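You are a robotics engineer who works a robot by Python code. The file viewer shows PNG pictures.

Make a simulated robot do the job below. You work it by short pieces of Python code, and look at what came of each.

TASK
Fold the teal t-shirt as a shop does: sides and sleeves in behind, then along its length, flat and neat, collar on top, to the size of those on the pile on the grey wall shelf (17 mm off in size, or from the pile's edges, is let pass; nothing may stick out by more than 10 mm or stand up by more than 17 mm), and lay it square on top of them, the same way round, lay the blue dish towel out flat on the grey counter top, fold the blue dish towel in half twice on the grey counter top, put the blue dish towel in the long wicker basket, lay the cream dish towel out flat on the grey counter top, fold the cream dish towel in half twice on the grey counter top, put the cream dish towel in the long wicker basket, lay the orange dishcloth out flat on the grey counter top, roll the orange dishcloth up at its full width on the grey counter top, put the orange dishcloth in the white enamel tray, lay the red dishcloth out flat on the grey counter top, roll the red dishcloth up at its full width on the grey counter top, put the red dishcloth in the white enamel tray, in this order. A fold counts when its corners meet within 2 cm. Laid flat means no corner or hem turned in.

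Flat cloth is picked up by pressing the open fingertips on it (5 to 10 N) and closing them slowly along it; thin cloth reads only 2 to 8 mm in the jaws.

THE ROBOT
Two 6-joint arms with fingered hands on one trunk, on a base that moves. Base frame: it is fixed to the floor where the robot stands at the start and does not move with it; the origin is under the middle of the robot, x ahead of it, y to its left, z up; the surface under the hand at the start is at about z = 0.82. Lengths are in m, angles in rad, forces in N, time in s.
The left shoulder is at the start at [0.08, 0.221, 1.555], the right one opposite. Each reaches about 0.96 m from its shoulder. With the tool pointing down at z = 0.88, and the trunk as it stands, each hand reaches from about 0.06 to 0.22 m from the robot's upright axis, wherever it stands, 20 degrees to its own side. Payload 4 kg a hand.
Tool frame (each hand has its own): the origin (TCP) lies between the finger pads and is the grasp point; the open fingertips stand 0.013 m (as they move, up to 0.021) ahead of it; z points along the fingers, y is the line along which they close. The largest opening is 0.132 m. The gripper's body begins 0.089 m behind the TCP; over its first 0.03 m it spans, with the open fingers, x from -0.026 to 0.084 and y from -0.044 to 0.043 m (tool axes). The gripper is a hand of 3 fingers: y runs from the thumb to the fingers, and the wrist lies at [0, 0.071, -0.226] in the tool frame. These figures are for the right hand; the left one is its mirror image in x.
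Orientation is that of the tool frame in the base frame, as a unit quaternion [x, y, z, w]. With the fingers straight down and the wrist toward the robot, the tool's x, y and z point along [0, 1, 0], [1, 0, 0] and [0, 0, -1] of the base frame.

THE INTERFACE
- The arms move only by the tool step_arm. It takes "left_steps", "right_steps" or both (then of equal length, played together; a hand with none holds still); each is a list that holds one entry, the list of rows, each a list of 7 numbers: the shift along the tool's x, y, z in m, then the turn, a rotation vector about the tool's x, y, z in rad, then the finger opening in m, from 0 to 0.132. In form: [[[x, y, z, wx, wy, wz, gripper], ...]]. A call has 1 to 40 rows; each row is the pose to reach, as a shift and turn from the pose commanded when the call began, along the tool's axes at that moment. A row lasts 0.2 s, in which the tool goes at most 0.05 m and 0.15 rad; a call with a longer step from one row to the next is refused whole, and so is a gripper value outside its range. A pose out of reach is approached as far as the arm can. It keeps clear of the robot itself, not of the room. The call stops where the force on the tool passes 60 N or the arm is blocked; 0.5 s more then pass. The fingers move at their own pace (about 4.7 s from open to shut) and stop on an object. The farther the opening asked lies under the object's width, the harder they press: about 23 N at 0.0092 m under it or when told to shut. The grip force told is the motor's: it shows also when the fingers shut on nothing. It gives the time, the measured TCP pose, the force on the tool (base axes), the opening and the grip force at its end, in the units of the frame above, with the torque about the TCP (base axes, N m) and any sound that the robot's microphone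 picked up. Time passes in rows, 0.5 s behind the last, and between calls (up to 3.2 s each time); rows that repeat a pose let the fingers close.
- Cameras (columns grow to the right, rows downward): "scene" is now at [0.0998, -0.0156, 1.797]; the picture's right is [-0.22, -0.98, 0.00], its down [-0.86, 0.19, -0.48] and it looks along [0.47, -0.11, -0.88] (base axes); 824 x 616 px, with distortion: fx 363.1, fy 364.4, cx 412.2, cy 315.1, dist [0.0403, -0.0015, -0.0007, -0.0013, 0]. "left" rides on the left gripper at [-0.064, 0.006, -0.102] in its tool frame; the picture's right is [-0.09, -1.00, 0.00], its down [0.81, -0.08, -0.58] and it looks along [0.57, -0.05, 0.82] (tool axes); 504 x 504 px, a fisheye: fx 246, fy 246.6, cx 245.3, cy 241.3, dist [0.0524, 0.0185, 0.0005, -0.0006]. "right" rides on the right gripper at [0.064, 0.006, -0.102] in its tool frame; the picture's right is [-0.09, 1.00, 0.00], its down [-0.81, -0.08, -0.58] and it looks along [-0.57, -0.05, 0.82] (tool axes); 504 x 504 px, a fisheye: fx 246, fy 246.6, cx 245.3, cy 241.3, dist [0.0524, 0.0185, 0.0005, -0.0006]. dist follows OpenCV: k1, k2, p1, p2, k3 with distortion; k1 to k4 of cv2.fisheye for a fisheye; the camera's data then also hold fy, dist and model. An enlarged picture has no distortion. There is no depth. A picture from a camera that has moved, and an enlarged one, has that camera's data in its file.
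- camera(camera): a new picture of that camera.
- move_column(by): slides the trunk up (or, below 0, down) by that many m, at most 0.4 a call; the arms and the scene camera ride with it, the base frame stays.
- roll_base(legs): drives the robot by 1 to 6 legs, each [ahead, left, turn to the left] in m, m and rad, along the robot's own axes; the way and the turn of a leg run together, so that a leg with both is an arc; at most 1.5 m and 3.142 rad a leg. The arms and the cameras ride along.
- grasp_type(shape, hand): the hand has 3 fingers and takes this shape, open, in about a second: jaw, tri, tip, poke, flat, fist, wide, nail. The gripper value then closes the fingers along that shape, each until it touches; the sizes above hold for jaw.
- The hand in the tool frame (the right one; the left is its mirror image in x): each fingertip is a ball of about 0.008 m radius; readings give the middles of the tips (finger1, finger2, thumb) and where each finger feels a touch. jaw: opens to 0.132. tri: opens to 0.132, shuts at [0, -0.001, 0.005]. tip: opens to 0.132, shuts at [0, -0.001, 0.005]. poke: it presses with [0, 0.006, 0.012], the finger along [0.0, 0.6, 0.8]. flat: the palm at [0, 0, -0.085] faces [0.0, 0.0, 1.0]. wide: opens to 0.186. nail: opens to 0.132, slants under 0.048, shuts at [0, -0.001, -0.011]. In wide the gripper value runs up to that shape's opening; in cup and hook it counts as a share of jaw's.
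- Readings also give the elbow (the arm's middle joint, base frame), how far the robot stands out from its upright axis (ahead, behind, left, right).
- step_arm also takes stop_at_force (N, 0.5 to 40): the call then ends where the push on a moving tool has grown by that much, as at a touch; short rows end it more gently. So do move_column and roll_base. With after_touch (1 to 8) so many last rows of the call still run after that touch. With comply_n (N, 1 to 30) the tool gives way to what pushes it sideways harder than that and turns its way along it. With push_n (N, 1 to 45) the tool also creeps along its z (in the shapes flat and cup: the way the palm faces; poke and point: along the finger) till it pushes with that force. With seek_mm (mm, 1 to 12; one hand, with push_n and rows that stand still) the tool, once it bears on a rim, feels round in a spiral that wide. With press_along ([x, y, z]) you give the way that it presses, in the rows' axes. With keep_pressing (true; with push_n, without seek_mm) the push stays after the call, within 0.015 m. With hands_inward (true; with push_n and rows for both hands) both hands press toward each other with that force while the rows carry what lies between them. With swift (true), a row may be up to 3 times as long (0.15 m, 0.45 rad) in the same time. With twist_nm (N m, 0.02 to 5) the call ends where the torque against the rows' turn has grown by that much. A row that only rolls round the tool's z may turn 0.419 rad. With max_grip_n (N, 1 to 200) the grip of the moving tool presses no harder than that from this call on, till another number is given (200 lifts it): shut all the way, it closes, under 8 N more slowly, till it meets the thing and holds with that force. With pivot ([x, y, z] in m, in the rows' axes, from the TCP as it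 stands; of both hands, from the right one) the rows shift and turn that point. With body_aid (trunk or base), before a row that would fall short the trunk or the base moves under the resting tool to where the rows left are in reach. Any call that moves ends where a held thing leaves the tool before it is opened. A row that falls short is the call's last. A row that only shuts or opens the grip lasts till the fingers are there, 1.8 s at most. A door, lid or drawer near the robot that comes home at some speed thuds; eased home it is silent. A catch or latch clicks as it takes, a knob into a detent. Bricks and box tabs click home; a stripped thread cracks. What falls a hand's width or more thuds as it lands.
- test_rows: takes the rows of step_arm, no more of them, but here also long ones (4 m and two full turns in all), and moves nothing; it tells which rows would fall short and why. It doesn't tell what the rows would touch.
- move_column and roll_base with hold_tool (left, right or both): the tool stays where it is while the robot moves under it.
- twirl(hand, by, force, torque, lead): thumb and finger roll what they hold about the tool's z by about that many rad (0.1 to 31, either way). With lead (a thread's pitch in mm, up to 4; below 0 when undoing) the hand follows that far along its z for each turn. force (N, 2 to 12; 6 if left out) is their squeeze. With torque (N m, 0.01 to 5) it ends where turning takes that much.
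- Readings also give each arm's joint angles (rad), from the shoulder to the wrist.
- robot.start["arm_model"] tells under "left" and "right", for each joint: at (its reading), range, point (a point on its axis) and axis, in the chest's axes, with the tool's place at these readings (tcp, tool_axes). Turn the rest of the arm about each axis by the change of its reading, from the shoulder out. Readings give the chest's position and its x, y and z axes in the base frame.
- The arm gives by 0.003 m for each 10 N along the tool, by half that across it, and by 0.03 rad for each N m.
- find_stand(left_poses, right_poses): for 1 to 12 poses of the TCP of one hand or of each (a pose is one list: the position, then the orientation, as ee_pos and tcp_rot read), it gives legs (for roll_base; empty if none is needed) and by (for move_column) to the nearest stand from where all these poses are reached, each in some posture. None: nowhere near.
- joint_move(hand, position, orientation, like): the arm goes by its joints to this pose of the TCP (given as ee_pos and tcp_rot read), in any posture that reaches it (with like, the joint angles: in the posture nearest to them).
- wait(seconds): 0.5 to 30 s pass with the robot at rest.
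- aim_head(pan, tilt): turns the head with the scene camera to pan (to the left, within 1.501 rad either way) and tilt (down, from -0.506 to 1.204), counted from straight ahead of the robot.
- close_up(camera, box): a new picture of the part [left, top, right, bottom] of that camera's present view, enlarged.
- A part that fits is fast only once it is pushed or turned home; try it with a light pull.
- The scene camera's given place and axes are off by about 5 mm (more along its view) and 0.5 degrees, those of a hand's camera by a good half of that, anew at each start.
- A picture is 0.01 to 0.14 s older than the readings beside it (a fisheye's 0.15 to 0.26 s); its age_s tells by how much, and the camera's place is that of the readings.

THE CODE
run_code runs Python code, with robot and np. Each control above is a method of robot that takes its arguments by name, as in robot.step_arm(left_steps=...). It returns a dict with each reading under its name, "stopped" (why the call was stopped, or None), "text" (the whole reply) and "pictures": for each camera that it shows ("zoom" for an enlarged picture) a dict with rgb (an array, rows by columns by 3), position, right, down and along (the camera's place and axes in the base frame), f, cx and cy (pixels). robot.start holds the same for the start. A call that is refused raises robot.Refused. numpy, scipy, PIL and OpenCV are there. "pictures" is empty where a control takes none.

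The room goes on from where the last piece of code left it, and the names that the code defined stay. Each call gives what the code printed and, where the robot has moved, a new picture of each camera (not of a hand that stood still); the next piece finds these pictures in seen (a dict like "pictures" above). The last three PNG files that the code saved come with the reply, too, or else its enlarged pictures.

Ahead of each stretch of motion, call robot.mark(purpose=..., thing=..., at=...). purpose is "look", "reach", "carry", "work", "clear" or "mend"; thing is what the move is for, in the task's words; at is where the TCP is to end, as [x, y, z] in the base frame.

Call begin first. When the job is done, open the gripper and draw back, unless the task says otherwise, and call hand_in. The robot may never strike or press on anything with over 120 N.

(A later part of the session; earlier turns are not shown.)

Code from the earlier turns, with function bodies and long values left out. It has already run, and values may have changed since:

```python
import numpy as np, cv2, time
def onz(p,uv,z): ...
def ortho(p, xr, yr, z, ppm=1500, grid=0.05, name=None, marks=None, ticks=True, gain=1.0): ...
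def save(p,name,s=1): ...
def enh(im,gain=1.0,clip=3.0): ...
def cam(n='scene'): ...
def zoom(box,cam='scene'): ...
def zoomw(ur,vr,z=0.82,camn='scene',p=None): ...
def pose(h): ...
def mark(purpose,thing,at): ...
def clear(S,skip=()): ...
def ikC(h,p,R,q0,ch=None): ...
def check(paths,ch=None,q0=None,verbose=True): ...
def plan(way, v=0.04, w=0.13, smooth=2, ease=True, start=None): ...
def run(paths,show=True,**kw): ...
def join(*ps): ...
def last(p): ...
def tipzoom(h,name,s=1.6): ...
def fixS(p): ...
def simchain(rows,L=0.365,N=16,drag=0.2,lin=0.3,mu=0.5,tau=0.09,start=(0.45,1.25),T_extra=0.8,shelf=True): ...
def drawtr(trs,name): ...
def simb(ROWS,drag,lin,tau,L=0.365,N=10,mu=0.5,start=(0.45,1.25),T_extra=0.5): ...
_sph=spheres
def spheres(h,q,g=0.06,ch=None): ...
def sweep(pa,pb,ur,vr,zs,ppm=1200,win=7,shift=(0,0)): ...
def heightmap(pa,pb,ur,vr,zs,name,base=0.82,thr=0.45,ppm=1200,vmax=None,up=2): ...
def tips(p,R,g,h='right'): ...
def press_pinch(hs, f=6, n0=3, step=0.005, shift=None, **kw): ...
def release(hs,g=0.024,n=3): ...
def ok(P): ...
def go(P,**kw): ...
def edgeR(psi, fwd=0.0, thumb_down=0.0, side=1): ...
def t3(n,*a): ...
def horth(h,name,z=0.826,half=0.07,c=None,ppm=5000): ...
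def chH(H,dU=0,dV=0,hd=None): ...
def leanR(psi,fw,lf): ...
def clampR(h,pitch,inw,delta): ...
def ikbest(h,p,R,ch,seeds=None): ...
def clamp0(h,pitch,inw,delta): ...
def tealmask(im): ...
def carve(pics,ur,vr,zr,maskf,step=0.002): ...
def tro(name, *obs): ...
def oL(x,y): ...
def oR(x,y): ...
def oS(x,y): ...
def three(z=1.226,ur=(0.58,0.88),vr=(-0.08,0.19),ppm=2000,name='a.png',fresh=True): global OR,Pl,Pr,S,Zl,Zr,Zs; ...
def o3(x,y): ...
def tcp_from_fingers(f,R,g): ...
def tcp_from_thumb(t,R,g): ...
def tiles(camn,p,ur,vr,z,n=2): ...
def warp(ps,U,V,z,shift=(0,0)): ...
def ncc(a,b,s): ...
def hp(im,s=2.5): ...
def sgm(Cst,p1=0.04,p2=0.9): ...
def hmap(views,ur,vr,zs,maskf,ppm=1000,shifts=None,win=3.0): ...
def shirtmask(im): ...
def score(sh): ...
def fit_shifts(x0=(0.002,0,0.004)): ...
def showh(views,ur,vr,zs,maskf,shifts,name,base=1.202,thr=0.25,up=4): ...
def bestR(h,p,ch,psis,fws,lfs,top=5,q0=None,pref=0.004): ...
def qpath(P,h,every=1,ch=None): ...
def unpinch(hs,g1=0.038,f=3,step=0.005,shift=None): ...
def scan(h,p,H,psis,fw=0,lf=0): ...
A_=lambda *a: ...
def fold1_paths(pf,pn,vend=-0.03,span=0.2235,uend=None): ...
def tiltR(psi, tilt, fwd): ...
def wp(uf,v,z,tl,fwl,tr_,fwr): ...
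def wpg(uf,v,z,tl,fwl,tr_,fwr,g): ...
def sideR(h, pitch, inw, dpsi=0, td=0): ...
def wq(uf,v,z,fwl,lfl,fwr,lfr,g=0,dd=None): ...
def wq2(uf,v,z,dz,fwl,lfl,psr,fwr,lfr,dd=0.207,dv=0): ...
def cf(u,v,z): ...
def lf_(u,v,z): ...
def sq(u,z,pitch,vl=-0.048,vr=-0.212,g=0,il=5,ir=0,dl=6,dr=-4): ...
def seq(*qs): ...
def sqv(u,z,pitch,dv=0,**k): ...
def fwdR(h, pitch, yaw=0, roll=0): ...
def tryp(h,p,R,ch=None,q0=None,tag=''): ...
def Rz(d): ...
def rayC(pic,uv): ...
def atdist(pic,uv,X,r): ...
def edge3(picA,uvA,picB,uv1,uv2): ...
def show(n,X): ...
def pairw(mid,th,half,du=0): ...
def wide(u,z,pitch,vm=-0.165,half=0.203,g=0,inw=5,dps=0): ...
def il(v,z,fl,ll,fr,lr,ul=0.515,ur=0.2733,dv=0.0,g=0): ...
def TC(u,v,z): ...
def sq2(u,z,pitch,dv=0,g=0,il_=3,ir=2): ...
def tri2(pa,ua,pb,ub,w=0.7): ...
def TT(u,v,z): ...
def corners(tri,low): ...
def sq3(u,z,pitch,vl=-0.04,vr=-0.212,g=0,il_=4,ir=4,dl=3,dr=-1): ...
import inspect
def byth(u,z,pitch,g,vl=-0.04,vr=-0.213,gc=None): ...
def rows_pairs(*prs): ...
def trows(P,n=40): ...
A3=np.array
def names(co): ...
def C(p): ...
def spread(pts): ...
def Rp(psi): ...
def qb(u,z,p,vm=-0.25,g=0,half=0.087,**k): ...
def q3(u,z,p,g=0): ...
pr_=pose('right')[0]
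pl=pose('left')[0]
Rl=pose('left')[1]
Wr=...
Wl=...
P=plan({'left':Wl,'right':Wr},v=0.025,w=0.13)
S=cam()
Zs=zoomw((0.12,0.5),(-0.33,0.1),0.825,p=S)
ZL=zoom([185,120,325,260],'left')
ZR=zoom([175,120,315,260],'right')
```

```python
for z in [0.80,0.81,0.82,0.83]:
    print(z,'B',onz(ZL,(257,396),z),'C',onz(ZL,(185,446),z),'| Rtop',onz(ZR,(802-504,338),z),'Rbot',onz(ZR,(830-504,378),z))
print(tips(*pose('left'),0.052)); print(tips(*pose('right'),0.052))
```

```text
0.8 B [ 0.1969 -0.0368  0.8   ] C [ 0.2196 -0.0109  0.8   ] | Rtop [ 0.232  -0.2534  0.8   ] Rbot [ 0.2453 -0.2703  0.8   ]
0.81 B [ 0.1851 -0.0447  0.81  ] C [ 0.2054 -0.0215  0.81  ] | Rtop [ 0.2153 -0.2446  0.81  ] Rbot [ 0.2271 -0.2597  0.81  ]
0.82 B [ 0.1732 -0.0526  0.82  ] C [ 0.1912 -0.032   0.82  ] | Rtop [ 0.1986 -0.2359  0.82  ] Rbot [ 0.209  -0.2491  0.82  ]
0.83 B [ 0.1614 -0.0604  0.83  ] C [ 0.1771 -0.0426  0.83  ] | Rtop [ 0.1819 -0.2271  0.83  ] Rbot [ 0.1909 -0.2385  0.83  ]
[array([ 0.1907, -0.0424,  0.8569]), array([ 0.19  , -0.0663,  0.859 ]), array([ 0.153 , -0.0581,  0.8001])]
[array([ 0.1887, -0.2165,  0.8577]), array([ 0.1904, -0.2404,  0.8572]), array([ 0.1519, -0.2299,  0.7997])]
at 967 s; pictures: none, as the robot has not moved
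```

```python
VL,VR=-0.056,-0.229
def one(h,u,z,pitch,g,by='f',gc=None,v=None):
    v=(VL if h=='left' else VR) if v is None else v
    R_=sq3(0,0,pitch)[h][1]
    t=(tcp_from_fingers if by=='f' else tcp_from_thumb)(A3([u,v,z]),R_,g)
    return (t,R_,g if gc is None else gc)
def two(ul,ur,z,pitch,g,by='f',gc=None,zr=None): return {'left':one('left',ul,z,pitch,g,by,gc),'right':one('right',ur,z if zr is None else zr,pitch,g,by,gc)}
W=[two(0.20,0.20,0.853,59,0.058),two(0.215,0.215,0.851,60,0.063),two(0.232,0.232,0.850,60,0.063),two(0.246,0.246,0.846,60,0.06),two(0.249,0.25,0.840,60,0.057),two(0.249,0.25,0.8345,60,0.054),two(0.249,0.25,0.8325,60,0.054),
   two(0.248,0.246,0.8325,60,0.054),two(0.2475,0.241,0.8325,60,0.054),two(0.247,0.236,0.8325,60,0.054),two(0.247,0.236,0.8325,60,0.054),two(0.247,0.236,0.842,61,0.054)]
P=rows_pairs(*W)
for w_ in W[::2]: print(np.round(tips(*w_['left'])[2],3),np.round(tips(*w_['right'])[2],3))
check(P)
```

```text
[ 0.16  -0.06   0.789] [ 0.161 -0.23   0.789]
[ 0.191 -0.06   0.781] [ 0.191 -0.23   0.781]
[ 0.211 -0.06   0.777] [ 0.212 -0.23   0.776]
[ 0.212 -0.06   0.772] [ 0.214 -0.23   0.771]
[ 0.211 -0.06   0.772] [ 0.205 -0.23   0.771]
[ 0.21  -0.06   0.772] [ 0.2   -0.23   0.771]
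 chk left n 12 err 0.0001 [] jmargin 0.20 dq 0.09 clear 0.037 fing/counter@6 q [-1.44 -0.3   1.25 -0.46 -0.9   1.79]
 chk right n 12 err 0.0001 [] jmargin 0.29 dq 0.29 clear 0.037 fing/counter@6 q [-1.03 -0.55  1.38 -0.47 -0.62  1.23]
 arms apart 0.012 cam/cam@1
at 967 s; pictures: none, as the robot has not moved
```

```python
mark('reach','blue dish towel',[0.228,-0.056,0.812])
run(P)
S=cam(); Zs=zoomw((0.12,0.5),(-0.33,0.1),0.825,p=S); ortho(Zs,(0.15,0.42),(-0.3,0.05),0.823,2400,name='a.png')
ZL=zoom([175,150,345,320],'left'); ZR=zoom([160,140,330,310],'right')
save(np.hstack([ZL['rgb'],ZR['rgb']]),'b.png')
```

```text
left [ 0.2259 -0.0566  0.8139] psi 6 z [ 0.87 -0.07 -0.48] F [-0.4 -0.4  0.3] w 0.0541 g 0.1 q [-1.45 -0.3   1.25 -0.47 -0.9   1.8 ]
right [ 0.2148 -0.2298  0.8141] psi 2 z [ 0.87  0.07 -0.48] F [-0.7  0.5 -1.5] w 0.0539 g 0.0 q [-1.08 -0.55  1.38 -0.48 -0.64  1.29]
chest [-0.0417 -0.0683  1.5833] hd -5.1 t 969.8 stopped None
at 970 s; pictures: scene, right, left, a.png, b.png
```

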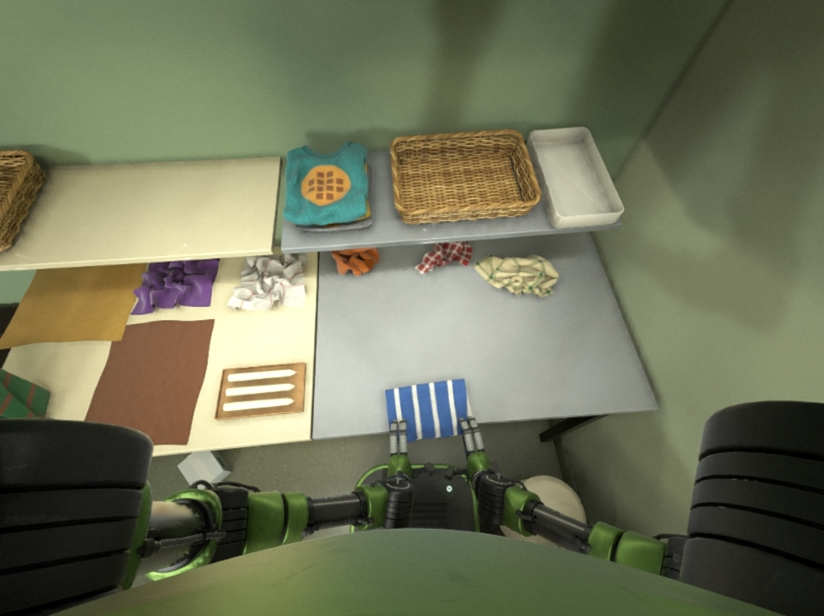

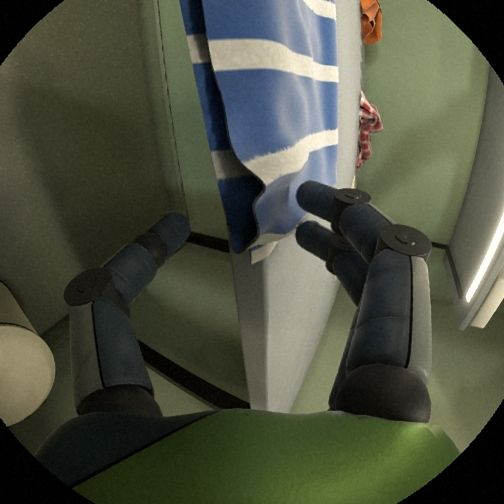

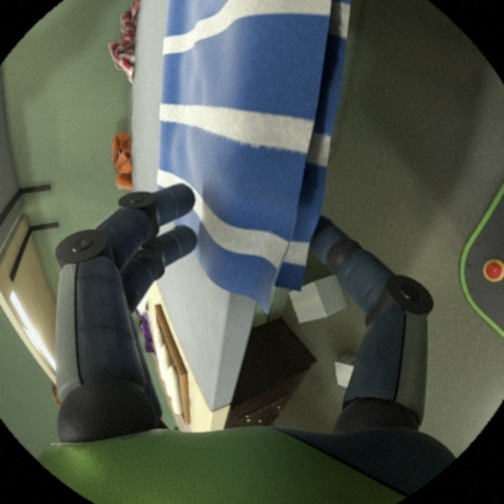

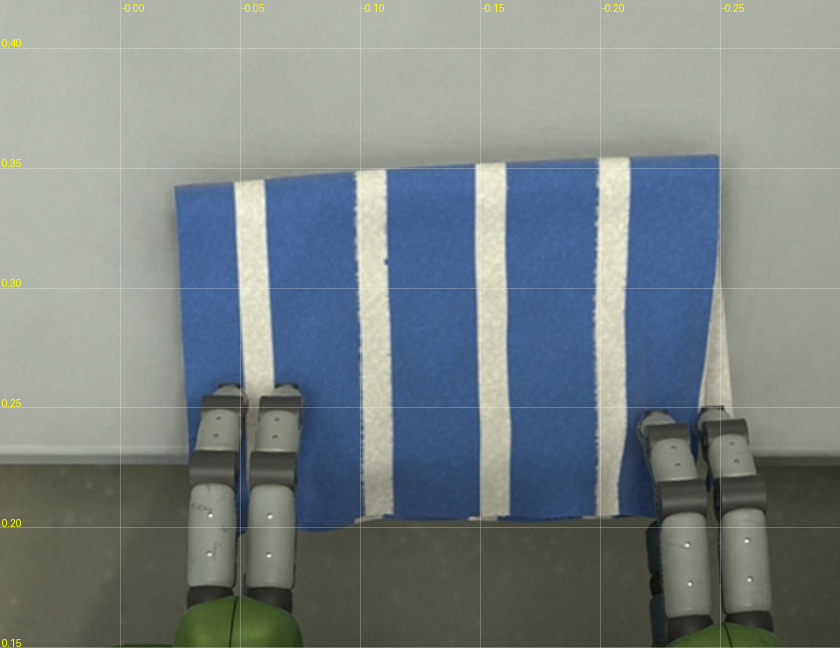

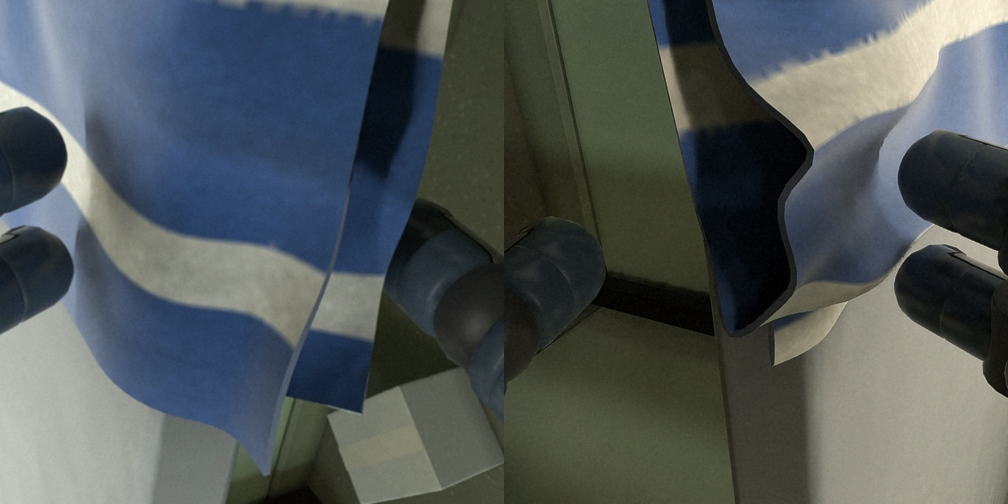

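```python
for z in [0.81,0.815,0.82,0.825]:
    print(z,'Rtop',onz(ZR,(735-504,335),z),'Rbot',onz(ZR,(775-504,365),z))
print(tips(*pose('right'),0.054))
```

```text
0.81 Rtop [ 0.2104 -0.2436  0.81  ] Rbot [ 0.2243 -0.2602  0.81  ]
0.815 Rtop [ 0.203  -0.2377  0.815 ] Rbot [ 0.2158 -0.2529  0.815 ]
0.82 Rtop [ 0.1957 -0.2318  0.82  ] Rbot [ 0.2073 -0.2455  0.82  ]
0.825 Rtop [ 0.1884 -0.2258  0.825 ] Rbot [ 0.1988 -0.2382  0.825 ]
[array([ 0.2352, -0.217 ,  0.8426]), array([ 0.2368, -0.2409,  0.8421]), array([ 0.201 , -0.2301,  0.7806])]
at 970 s; pictures: none, as the robot has not moved
```

```python
W=[one('right',0.243,0.843,61,0.054),one('right',0.250,0.841,61,0.054),one('right',0.251,0.834,61,0.054),one('right',0.251,0.829,61,0.054),one('right',0.251,0.828,61,0.054),one('right',0.251,0.828,61,0.054)]
print(tips(*W[-1]))
run({'right':W})
print(tips(*pose('right'),0.054))
```

```text
[array([ 0.2502, -0.217 ,  0.8282]), array([ 0.2518, -0.241 ,  0.8278]), array([ 0.2158, -0.2303,  0.7664])]
left [ 0.2258 -0.0567  0.8139] psi 6 z [ 0.87 -0.07 -0.48] F [-0.4 -0.4  0.1] w 0.0539 g 0.1 q [-1.45 -0.3   1.25 -0.47 -0.9   1.8 ]
right [ 0.2299 -0.2299  0.8004] psi 2 z [ 0.88  0.07 -0.48] F [0.  0.4 3. ] w 0.0554 g 0.1 q [-0.9  -0.5   1.3  -0.46 -0.55  1.11]
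chest [-0.042  -0.0682  1.5833] hd -5.1 t 971.7 stopped None
[array([ 0.2502, -0.2171,  0.829 ]), array([ 0.2519, -0.241 ,  0.8285]), array([ 0.2162, -0.2301,  0.7669])]
at 972 s; pictures: scene, right
```

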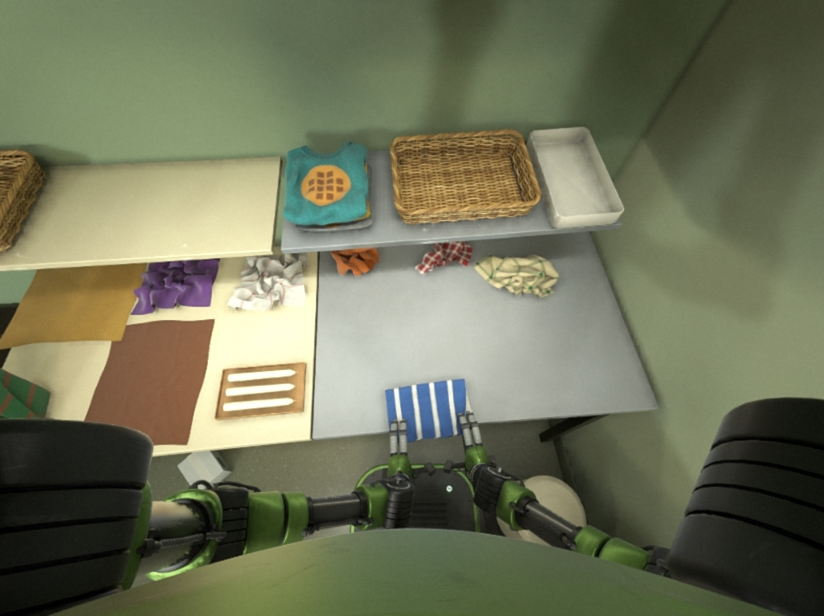

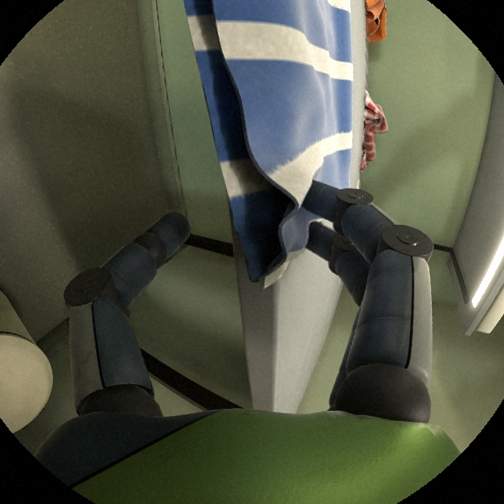

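```python
W=[one('right',u,0.828,61,0.054) for u in [0.248,0.244,0.240,0.237,0.236,0.236]]
run({'right':W})
S=cam(); Zs=zoomw((0.12,0.5),(-0.33,0.1),0.825,p=S); ortho(Zs,(0.15,0.42),(-0.3,0.05),0.823,2400,name='a.png')
ZR=zoom([160,140,330,310],'right'); save(ZR['rgb'],'b.png')
```

```text
left [ 0.2259 -0.0566  0.8139] psi 6 z [ 0.87 -0.07 -0.48] F [-0.3 -0.4 -0.1] w 0.0539 g 0.1 q [-1.45 -0.3   1.25 -0.47 -0.9   1.8 ]
right [ 0.2159 -0.2294  0.801 ] psi 3 z [ 0.87  0.07 -0.48] F [1.8 1.3 5.6] w 0.0542 g 0.2 q [-1.07 -0.52  1.31 -0.5  -0.61  1.3 ]
chest [-0.0418 -0.068   1.5833] hd -5.1 t 973.7 stopped None
at 974 s; pictures: scene, right, a.png, b.png
```

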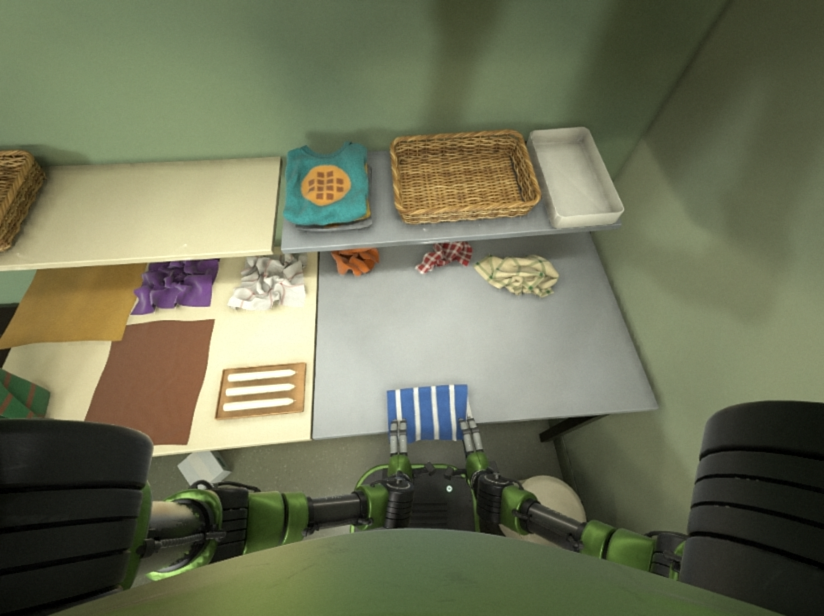

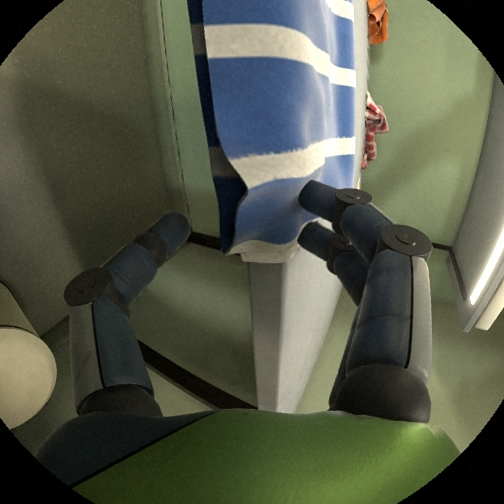

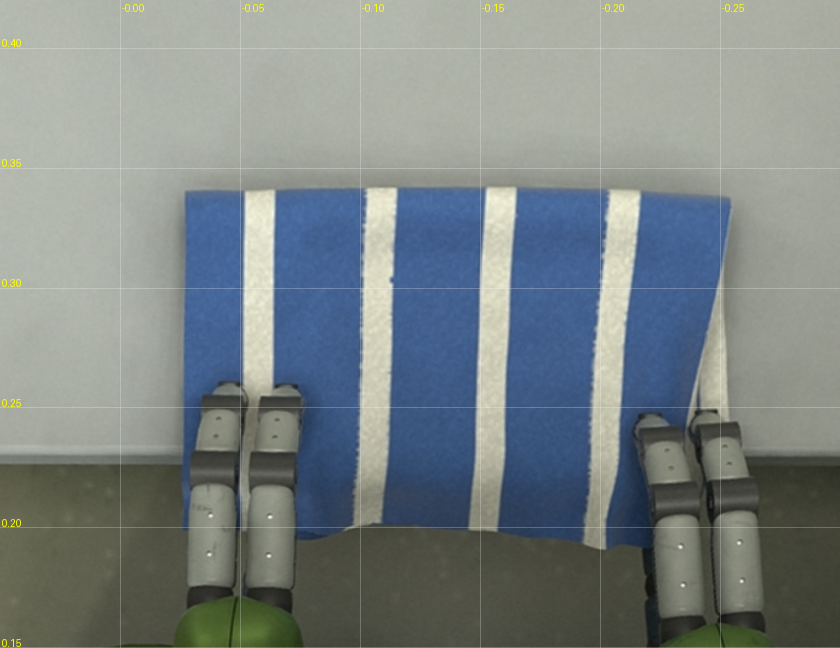

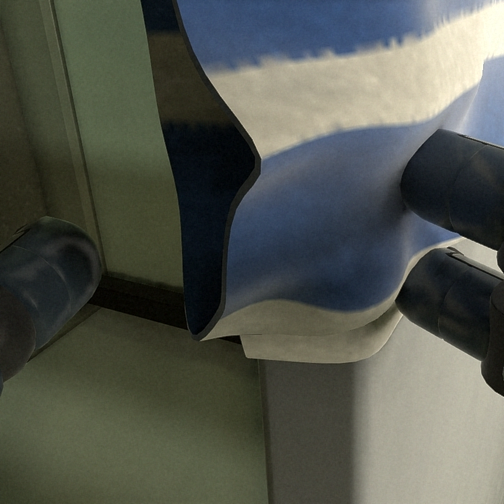

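```python
VL,VR=-0.057,-0.2235
def twoT(u,z,pitch,g,gc=None): return {'left':one('left',u,z,pitch,g,'t',gc,v=VL-0.002),'right':one('right',u,z,pitch,g,'t',gc,v=VR-0.001)}
W=[{'left':(pose('left')[0],pose('left')[1],0.054),'right':one('right',0.237,0.838,61,0.054,v=-0.229)},
   {'left':(pose('left')[0],pose('left')[1],0.054),'right':one('right',0.242,0.845,62,0.054,v=-0.226)},
   twoT(0.215,0.786,63,0.049),twoT(0.216,0.791,64,0.044),twoT(0.216,0.796,65,0.038),twoT(0.215,0.801,66,0.033),twoT(0.214,0.807,66,0.027),twoT(0.213,0.812,66,0.022),twoT(0.213,0.817,66,0.016),twoT(0.213,0.821,66,0.011),twoT(0.213,0.823,66,0.008,0)]
W+= [W[-1]]*5
P=rows_pairs(*W); check(P); print(P['left'][-1][0],P['right'][-1][0])
run(P)
S=cam(); Zs=zoomw((0.12,0.5),(-0.33,0.1),0.825,p=S); ortho(Zs,(0.15,0.42),(-0.3,0.05),0.823,2400,name='a.png')
ZL=zoom([175,150,345,320],'left'); ZR=zoom([160,140,330,310],'right')
save(np.hstack([ZL['rgb'],ZR['rgb']]),'b.png')
```

```text
chk left n 16 err 0.0000 [] jmargin 0.29 dq 0.05 clear 0.037 tknuckle/counter@3 q [-1.57 -0.31  1.29 -0.55 -1.    1.94]
 chk right n 16 err 0.0001 [] jmargin 0.58 dq 0.10 clear 0.037 tknuckle/counter@3 q [-1.28 -0.57  1.42 -0.62 -0.73  1.57]
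 arms apart 0.006 cam/cam@10
[ 0.2147 -0.058   0.8365] [ 0.2146 -0.2246  0.8365]
left [ 0.2143 -0.0588  0.8367] psi 7 z [ 0.91 -0.07 -0.41] F [ 0.1 -0.9  0.4] w 0.0074 g 9.3 q [-1.59 -0.31  1.29 -0.55 -1.01  1.96]
right [ 0.2134 -0.2254  0.8346] psi 2 z [ 0.91  0.07 -0.41] F [-0.5  1.6 -1. ] w 0.0066 g 9.4 q [-1.32 -0.57  1.42 -0.61 -0.74  1.6 ]
chest [-0.0416 -0.0684  1.5833] hd -5.1 t 977.5 stopped None
at 978 s; pictures: scene, right, left, a.png, b.png
```

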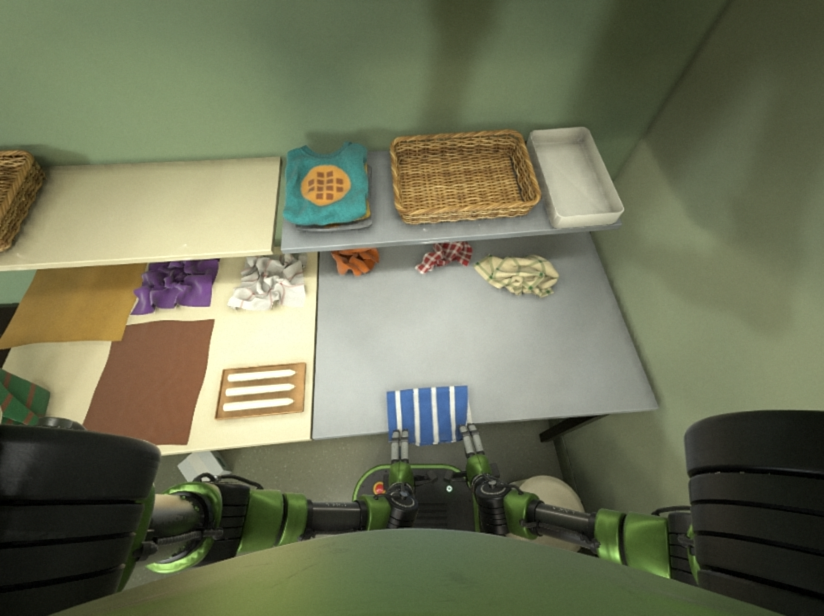

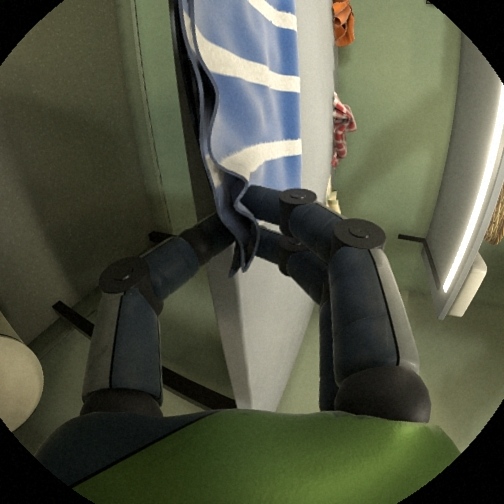

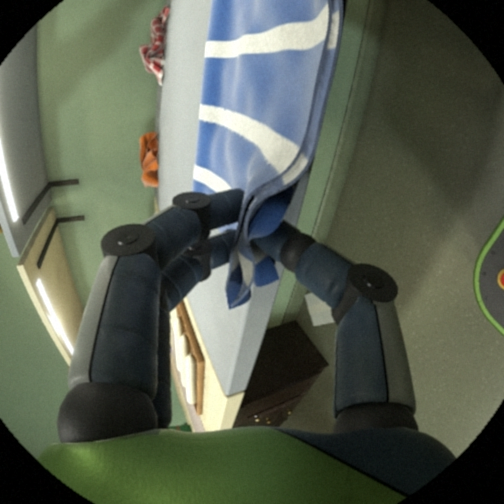

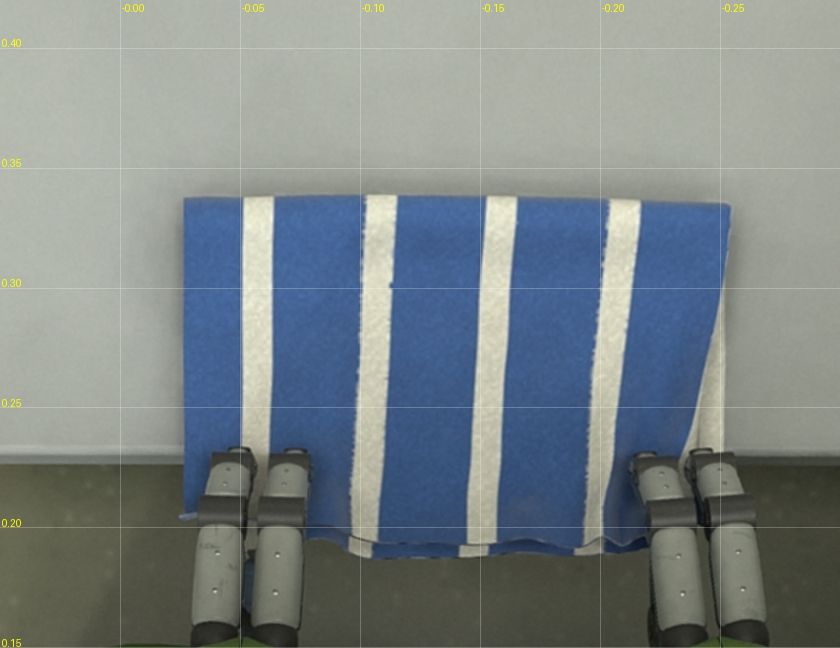

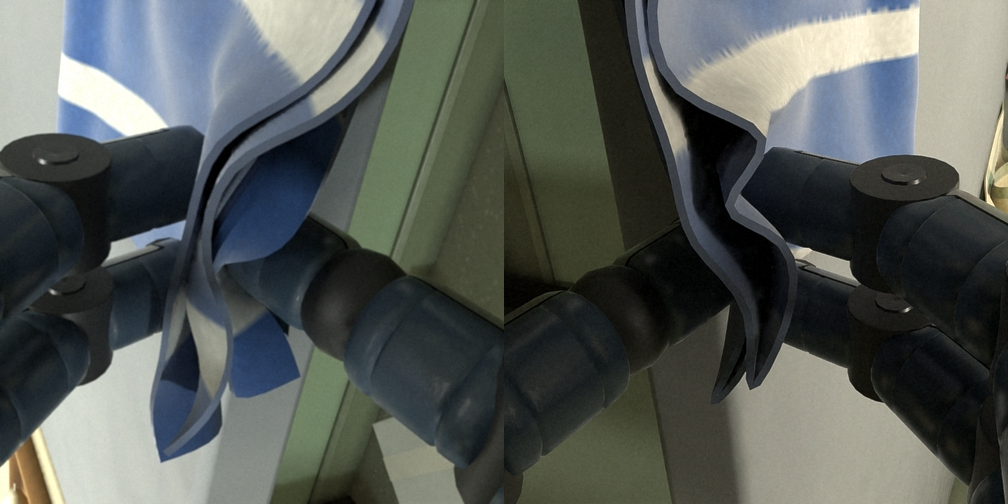

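```python
ZL=zoom([215,160,315,260],'left'); ZL2=zoom([210,230,300,320],'left'); ZL3=zoom([230,0,380,220],'left')
save(enh(ZL['rgb']) if False else np.clip((ZL['rgb']/255.)**0.6*255,0,255).astype(np.uint8),'a.png')
save(np.clip((ZL2['rgb']/255.)**0.6*255,0,255).astype(np.uint8),'b.png')
ZR3=zoom([150,0,270,200],'right')
save(np.clip((np.hstack([ZL3['rgb'],ZR3['rgb']])/255.)**0.6*255,0,255).astype(np.uint8),'c.png')
```

```text
at 978 s; pictures: a.png, b.png, c.png
```

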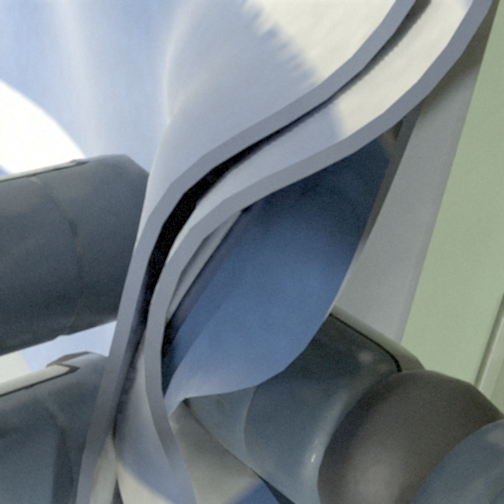

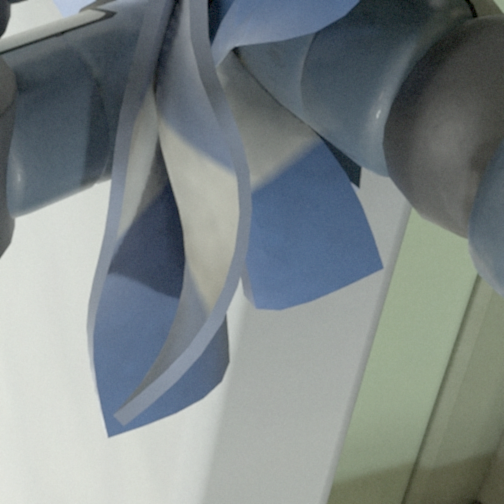

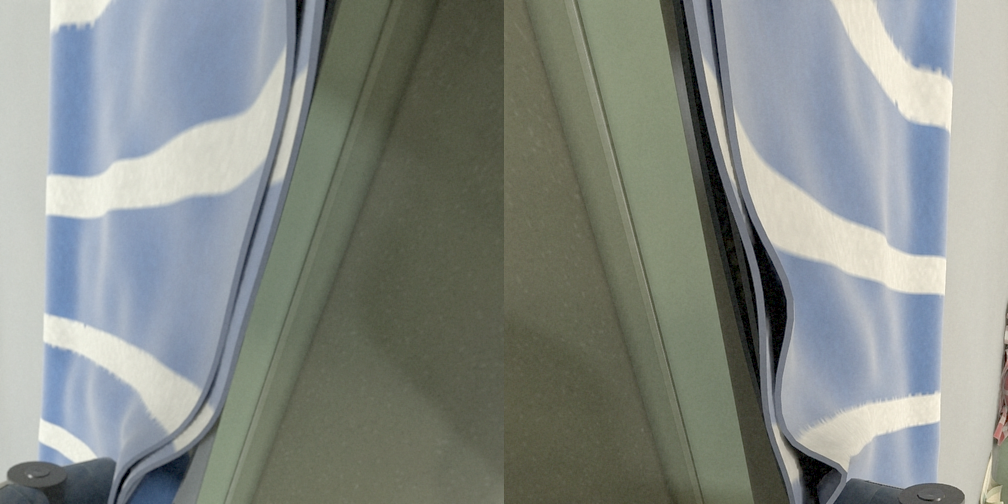

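```python
def onv(p,uv,v):
    X0=onz(p,uv,0.7); o=A3(p['position']); d=X0-o; return o+d*(v-o[1])/d[1]
for n,uv in [('NT',(383,268)),('A',(360,186)),('B',(120,418)),('C',(110,435)),('NTside',(255,308))]:
    print(n,[np.round(onv(ZL2,uv,v),3) for v in [-0.045,-0.04,-0.035,-0.028]])
for n,uv in [('sil1',(385,150)),('sil2',(330,320)),('sil3',(260,385))]:
    print(n,[np.round(onv(ZL,uv,v),3) for v in [-0.09,-0.08,-0.07,-0.06]])
print(tips(*pose('left'),0.0074), ZL['position'])
```

```text
NT [array([ 0.191, -0.045,  0.828]), array([ 0.196, -0.04 ,  0.823]), array([ 0.201, -0.035,  0.819]), array([ 0.207, -0.028,  0.813])]
A [array([ 0.202, -0.045,  0.823]), array([ 0.207, -0.04 ,  0.819]), array([ 0.213, -0.035,  0.814]), array([ 0.221, -0.028,  0.808])]
B [array([ 0.181, -0.045,  0.856]), array([ 0.186, -0.04 ,  0.853]), array([ 0.19 , -0.035,  0.851]), array([ 0.196, -0.028,  0.848])]
C [array([ 0.18 , -0.045,  0.857]), array([ 0.184, -0.04 ,  0.855]), array([ 0.188, -0.035,  0.853]), array([ 0.194, -0.028,  0.85 ])]
NTside [array([ 0.189, -0.045,  0.841]), array([ 0.194, -0.04 ,  0.838]), array([ 0.199, -0.035,  0.834]), array([ 0.205, -0.028,  0.829])]
sil1 [array([ 0.19 , -0.09 ,  0.834]), array([ 0.216, -0.08 ,  0.813]), array([ 0.242, -0.07 ,  0.792]), array([ 0.269, -0.06 ,  0.771])]
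sil2 [array([ 0.166, -0.09 ,  0.854]), array([ 0.183, -0.08 ,  0.84 ]), array([ 0.2  , -0.07 ,  0.827]), array([ 0.217, -0.06 ,  0.814])]
sil3 [array([ 0.16 , -0.09 ,  0.861]), array([ 0.176, -0.08 ,  0.85 ]), array([ 0.191, -0.07 ,  0.84 ]), array([ 0.206, -0.06 ,  0.829])]
[array([ 0.2241, -0.0466,  0.8444]), array([ 0.2231, -0.0705,  0.8462]), array([ 0.2127, -0.0597,  0.8235])] [ 0.1218 -0.1158  0.8883]
at 978 s; pictures: none, as the robot has not moved
```

```python
def qb(u,z,p,vm=-0.25,g=0,half=0.0835,**k): return sq3(u,z,p,vl=vm+half,vr=vm-half,g=g,**k)
W=seq(qb(0.235,0.90,62,vm=-0.142),qb(0.29,0.97,60,vm=-0.148),qb(0.36,1.06,63,vm=-0.165),qb(0.44,1.2,72,vm=-0.19),qb(0.49,1.35,83,vm=-0.22),qb(0.55,1.40,86,vm=-0.24),qb(0.66,1.405,78),qb(0.775,1.38,62))
P=plan(W,v=0.03); print(len(P['left'])); check(P); trows(P);
W2=seq(qb(0.795,1.325,54),qb(0.77,1.285,47),qb(0.735,1.25,41),qb(0.72,1.228,38))
P2=plan(W2,v=0.012,start=last(P)); check(join(P,P2))
```

```text
33
 chk left n 33 err 0.0000 [] jmargin 0.20 dq 0.15 clear 0.036 tknuckle/counter@1 q [-0.4   0.93  1.23 -0.1  -1.78  0.42]
 chk right n 33 err 0.0001 [] jmargin 0.06 dq 0.27 clear 0.036 tknuckle/counter@1 q [ 0.    0.85  1.4   0.08 -1.87 -0.12]
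 arms apart 0.006 cam/cam@0
every row is in reach
left fingertips at the last pose, as now bent (base frame): [[0.8, 0.055, 1.386], [0.794, 0.078, 1.384], [0.788, 0.063, 1.371]]
right fingertips at the last pose, as now bent (base frame): [[0.84, -0.078, 1.387], [0.848, -0.101, 1.385], [0.835, -0.093, 1.372]]
 chk left n 51 err 0.0001 [] jmargin 0.13 dq 0.15 clear -0.012 tknuckle/basket@47 q [-0.38  0.89  1.    0.1  -1.88  0.49]
 chk right n 51 err 0.0023 [50] jmargin 0.00 dq 0.27 clear -0.012 tknuckle/basket@47 q [-0.    0.8   1.17  0.04 -2.01 -0.13]
 arms apart 0.006 cam/cam@0
at 978 s; pictures: scene
```

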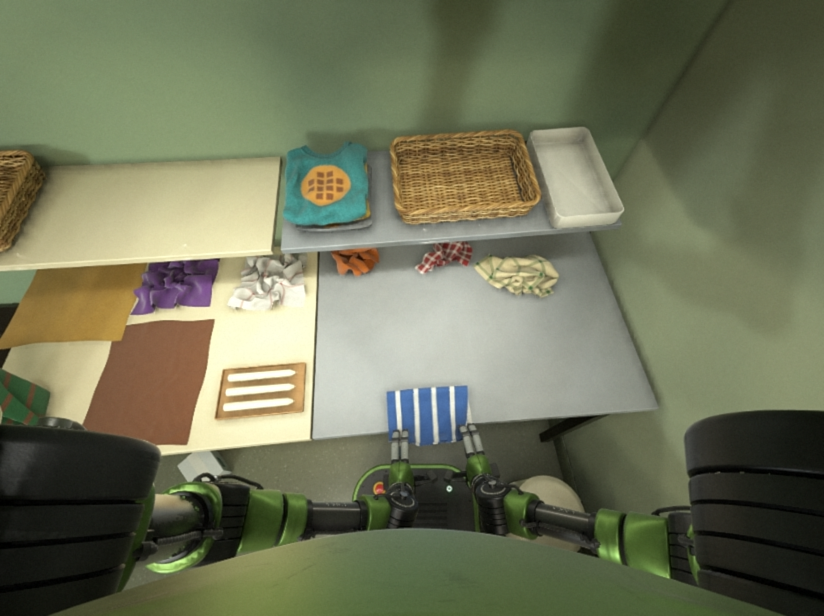

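```python
mark('carry','blue dish towel',[0.775,-0.1665,1.38])
run(P)
S=cam(); Z=zoom([375,85,555,240],'scene'); save(Z['rgb'],'a.png')
```

```text
left [ 0.7748 -0.1698  1.3799] psi 6 z [ 0.88 -0.07 -0.47] F [-0.4 -0.9  0.3] w 0.0062 g 8.9 q [-0.4   0.91  1.28 -0.1  -1.8   0.43]
right [ 0.7749 -0.3324  1.3812] psi 2 z [ 0.88  0.07 -0.46] F [-0.6  1.  -1.2] w 0.0064 g 9.4 q [-0.    0.83  1.45  0.08 -1.89 -0.12]
chest [-0.0362 -0.0694  1.5833] hd -5.1 t 985.7 stopped None
at 986 s; pictures: scene, right, left, a.png
```

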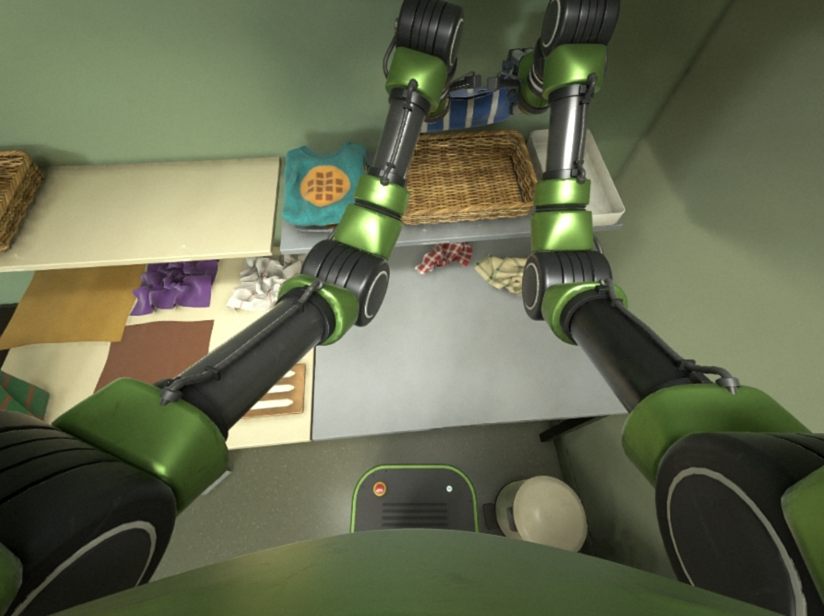

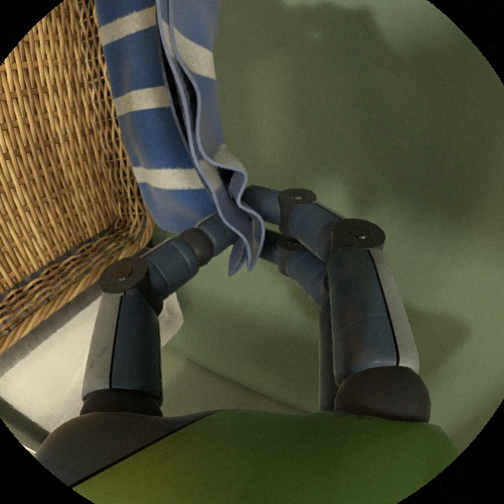

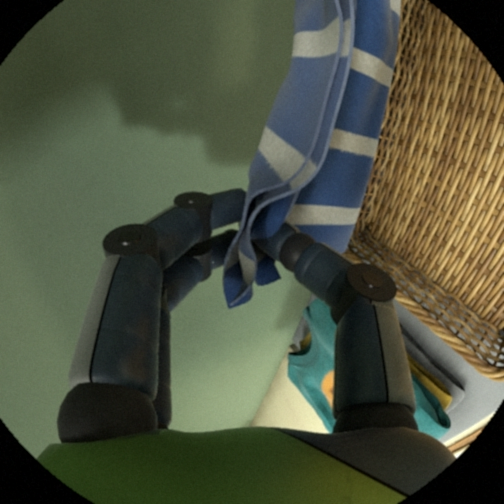

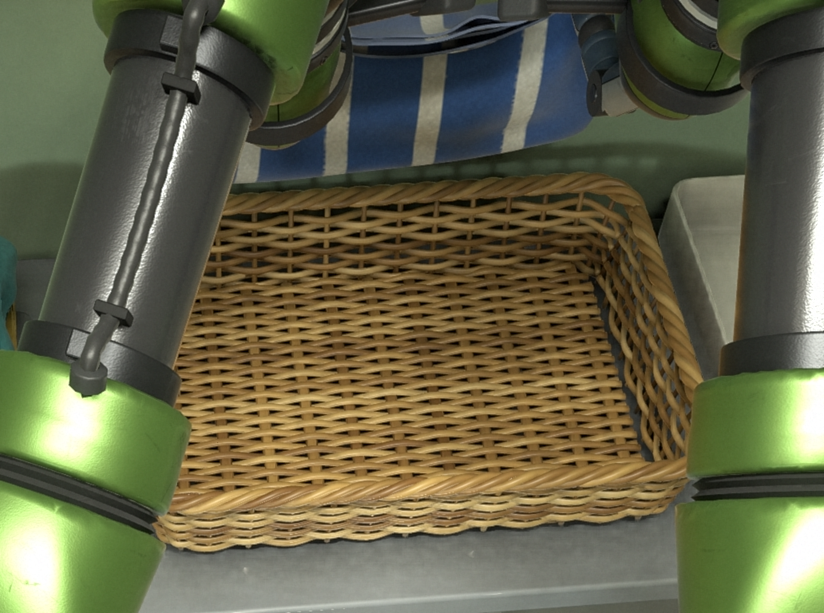

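```python
L=cam('left'); R_=cam('right')
print(tri2(R_,(137,178),Z,(512,150)),tri2(R_,(117,105),Z,(423,164)))
print(tri2(L,(358,216),Z,(246,182)),tri2(L,(375,150),Z,(335,175)))
for z in [1.22,1.23]: print(onz(Z,(430,200),z),onz(Z,(430,180),z))
ortho(R_,(0.66,0.9),(-0.45,-0.2),1.177,2500,grid=0.02,name='a.png')
```

```text
(array([ 0.7808, -0.3128,  1.2975]), np.float64(0.001163314529410949)) (array([ 0.7816, -0.2642,  1.2915]), np.float64(0.0006674441899927027))
(array([ 0.7761, -0.1683,  1.2881]), np.float64(0.005351809582608723)) (array([ 0.7774, -0.2162,  1.2906]), np.float64(0.002376366473033567))
[ 0.8456 -0.2879  1.22  ] [ 0.864  -0.2908  1.22  ]
[ 0.8326 -0.2844  1.23  ] [ 0.8506 -0.2873  1.23  ]
at 986 s; pictures: a.png
```

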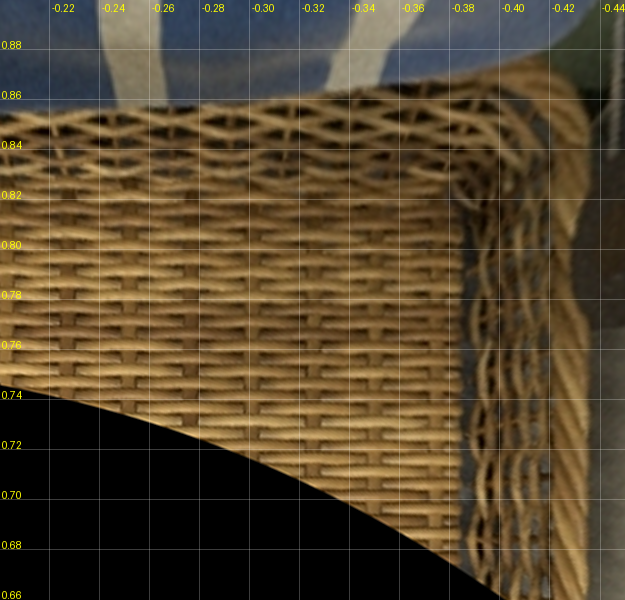

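```python
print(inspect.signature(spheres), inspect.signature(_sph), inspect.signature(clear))
try:
    p_,R_,g_=qb(0.708,1.235,41,g=0.03)['right']
    q_=ikC('right',p_,R_)
    print(q_)
except Exception as e: print(e)
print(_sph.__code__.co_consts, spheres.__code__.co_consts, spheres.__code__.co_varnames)
```

```text
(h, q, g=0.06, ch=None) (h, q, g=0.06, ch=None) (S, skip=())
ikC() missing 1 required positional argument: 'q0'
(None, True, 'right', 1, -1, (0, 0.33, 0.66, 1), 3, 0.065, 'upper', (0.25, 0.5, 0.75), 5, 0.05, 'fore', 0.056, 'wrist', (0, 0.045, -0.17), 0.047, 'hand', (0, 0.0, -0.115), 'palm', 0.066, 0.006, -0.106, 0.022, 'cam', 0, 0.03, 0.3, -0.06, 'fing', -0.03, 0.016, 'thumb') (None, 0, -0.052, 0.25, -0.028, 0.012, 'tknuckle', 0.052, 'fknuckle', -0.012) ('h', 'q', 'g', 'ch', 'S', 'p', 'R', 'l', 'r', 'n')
at 986 s; pictures: none, as the robot has not moved
```

```python
vm=-0.249
W2=seq(qb(0.797,1.335,56,vm=vm),qb(0.803,1.287,50,vm=vm),qb(0.778,1.272,47,vm=vm),qb(0.742,1.255,44,vm=vm),qb(0.708,1.236,42,vm=vm))
P2=plan(W2,v=0.011); check(P2); trows(P2)
mark('carry','blue dish towel',[0.708,-0.1655,1.236])
run(P2)
S=cam(); Z=zoom([375,105,555,240],'scene'); save(Z['rgb'],'a.png')
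```

```text
chk left n 21 err 0.0001 [] jmargin 0.09 dq 0.05 clear -0.012 tknuckle/basket@16 q [-0.4   0.8   1.19  0.07 -1.91  0.5 ]
 chk right n 21 err 0.0089 [18, 19, 20] jmargin 0.00 dq 0.05 clear -0.012 tknuckle/basket@16 q [-0.    0.71  1.35  0.05 -2.01 -0.12]
 arms apart 0.003 cam/cam@0
right hand would fall short: row 20, 21 (row 20: joint 5 at its end (1 is at the shoulder); short by 0.008 m and 0.017 rad; no clear posture reaches the last pose from here; it does with the base 0.0 m ahead and 0.2 to the left; it does with the tool turned by [0.192, -0.122, 0.122] rad about the base axes; with body_aid the robot looks for a place from which the rows are in reach)
left fingertips at the last pose, as now bent (base frame): [[0.737, 0.04, 1.24], [0.73, 0.063, 1.237], [0.721, 0.047, 1.229]]
right fingertips at the last pose, as now bent (base frame): [[0.777, -0.097, 1.239], [0.785, -0.12, 1.237], [0.769, -0.113, 1.229]]
left [ 0.7104 -0.1653  1.2371] psi 4 z [ 0.67 -0.07 -0.74] F [ 0.1 -0.4  0. ] w 0.0061 g 9.3 q [-0.39  0.8   1.2   0.07 -1.92  0.5 ]
right [ 0.7174 -0.3329  1.2398] psi 1 z [ 0.67  0.07 -0.73] F [ 0.6  0.8 -0.1] w 0.0064 g 9.3 q [-0.    0.73  1.34  0.06 -2.02 -0.12]
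chest [-0.0363 -0.0693  1.5833] hd -5.1 t 990.3 stopped None
at 990 s; pictures: scene, right, left, a.png
```

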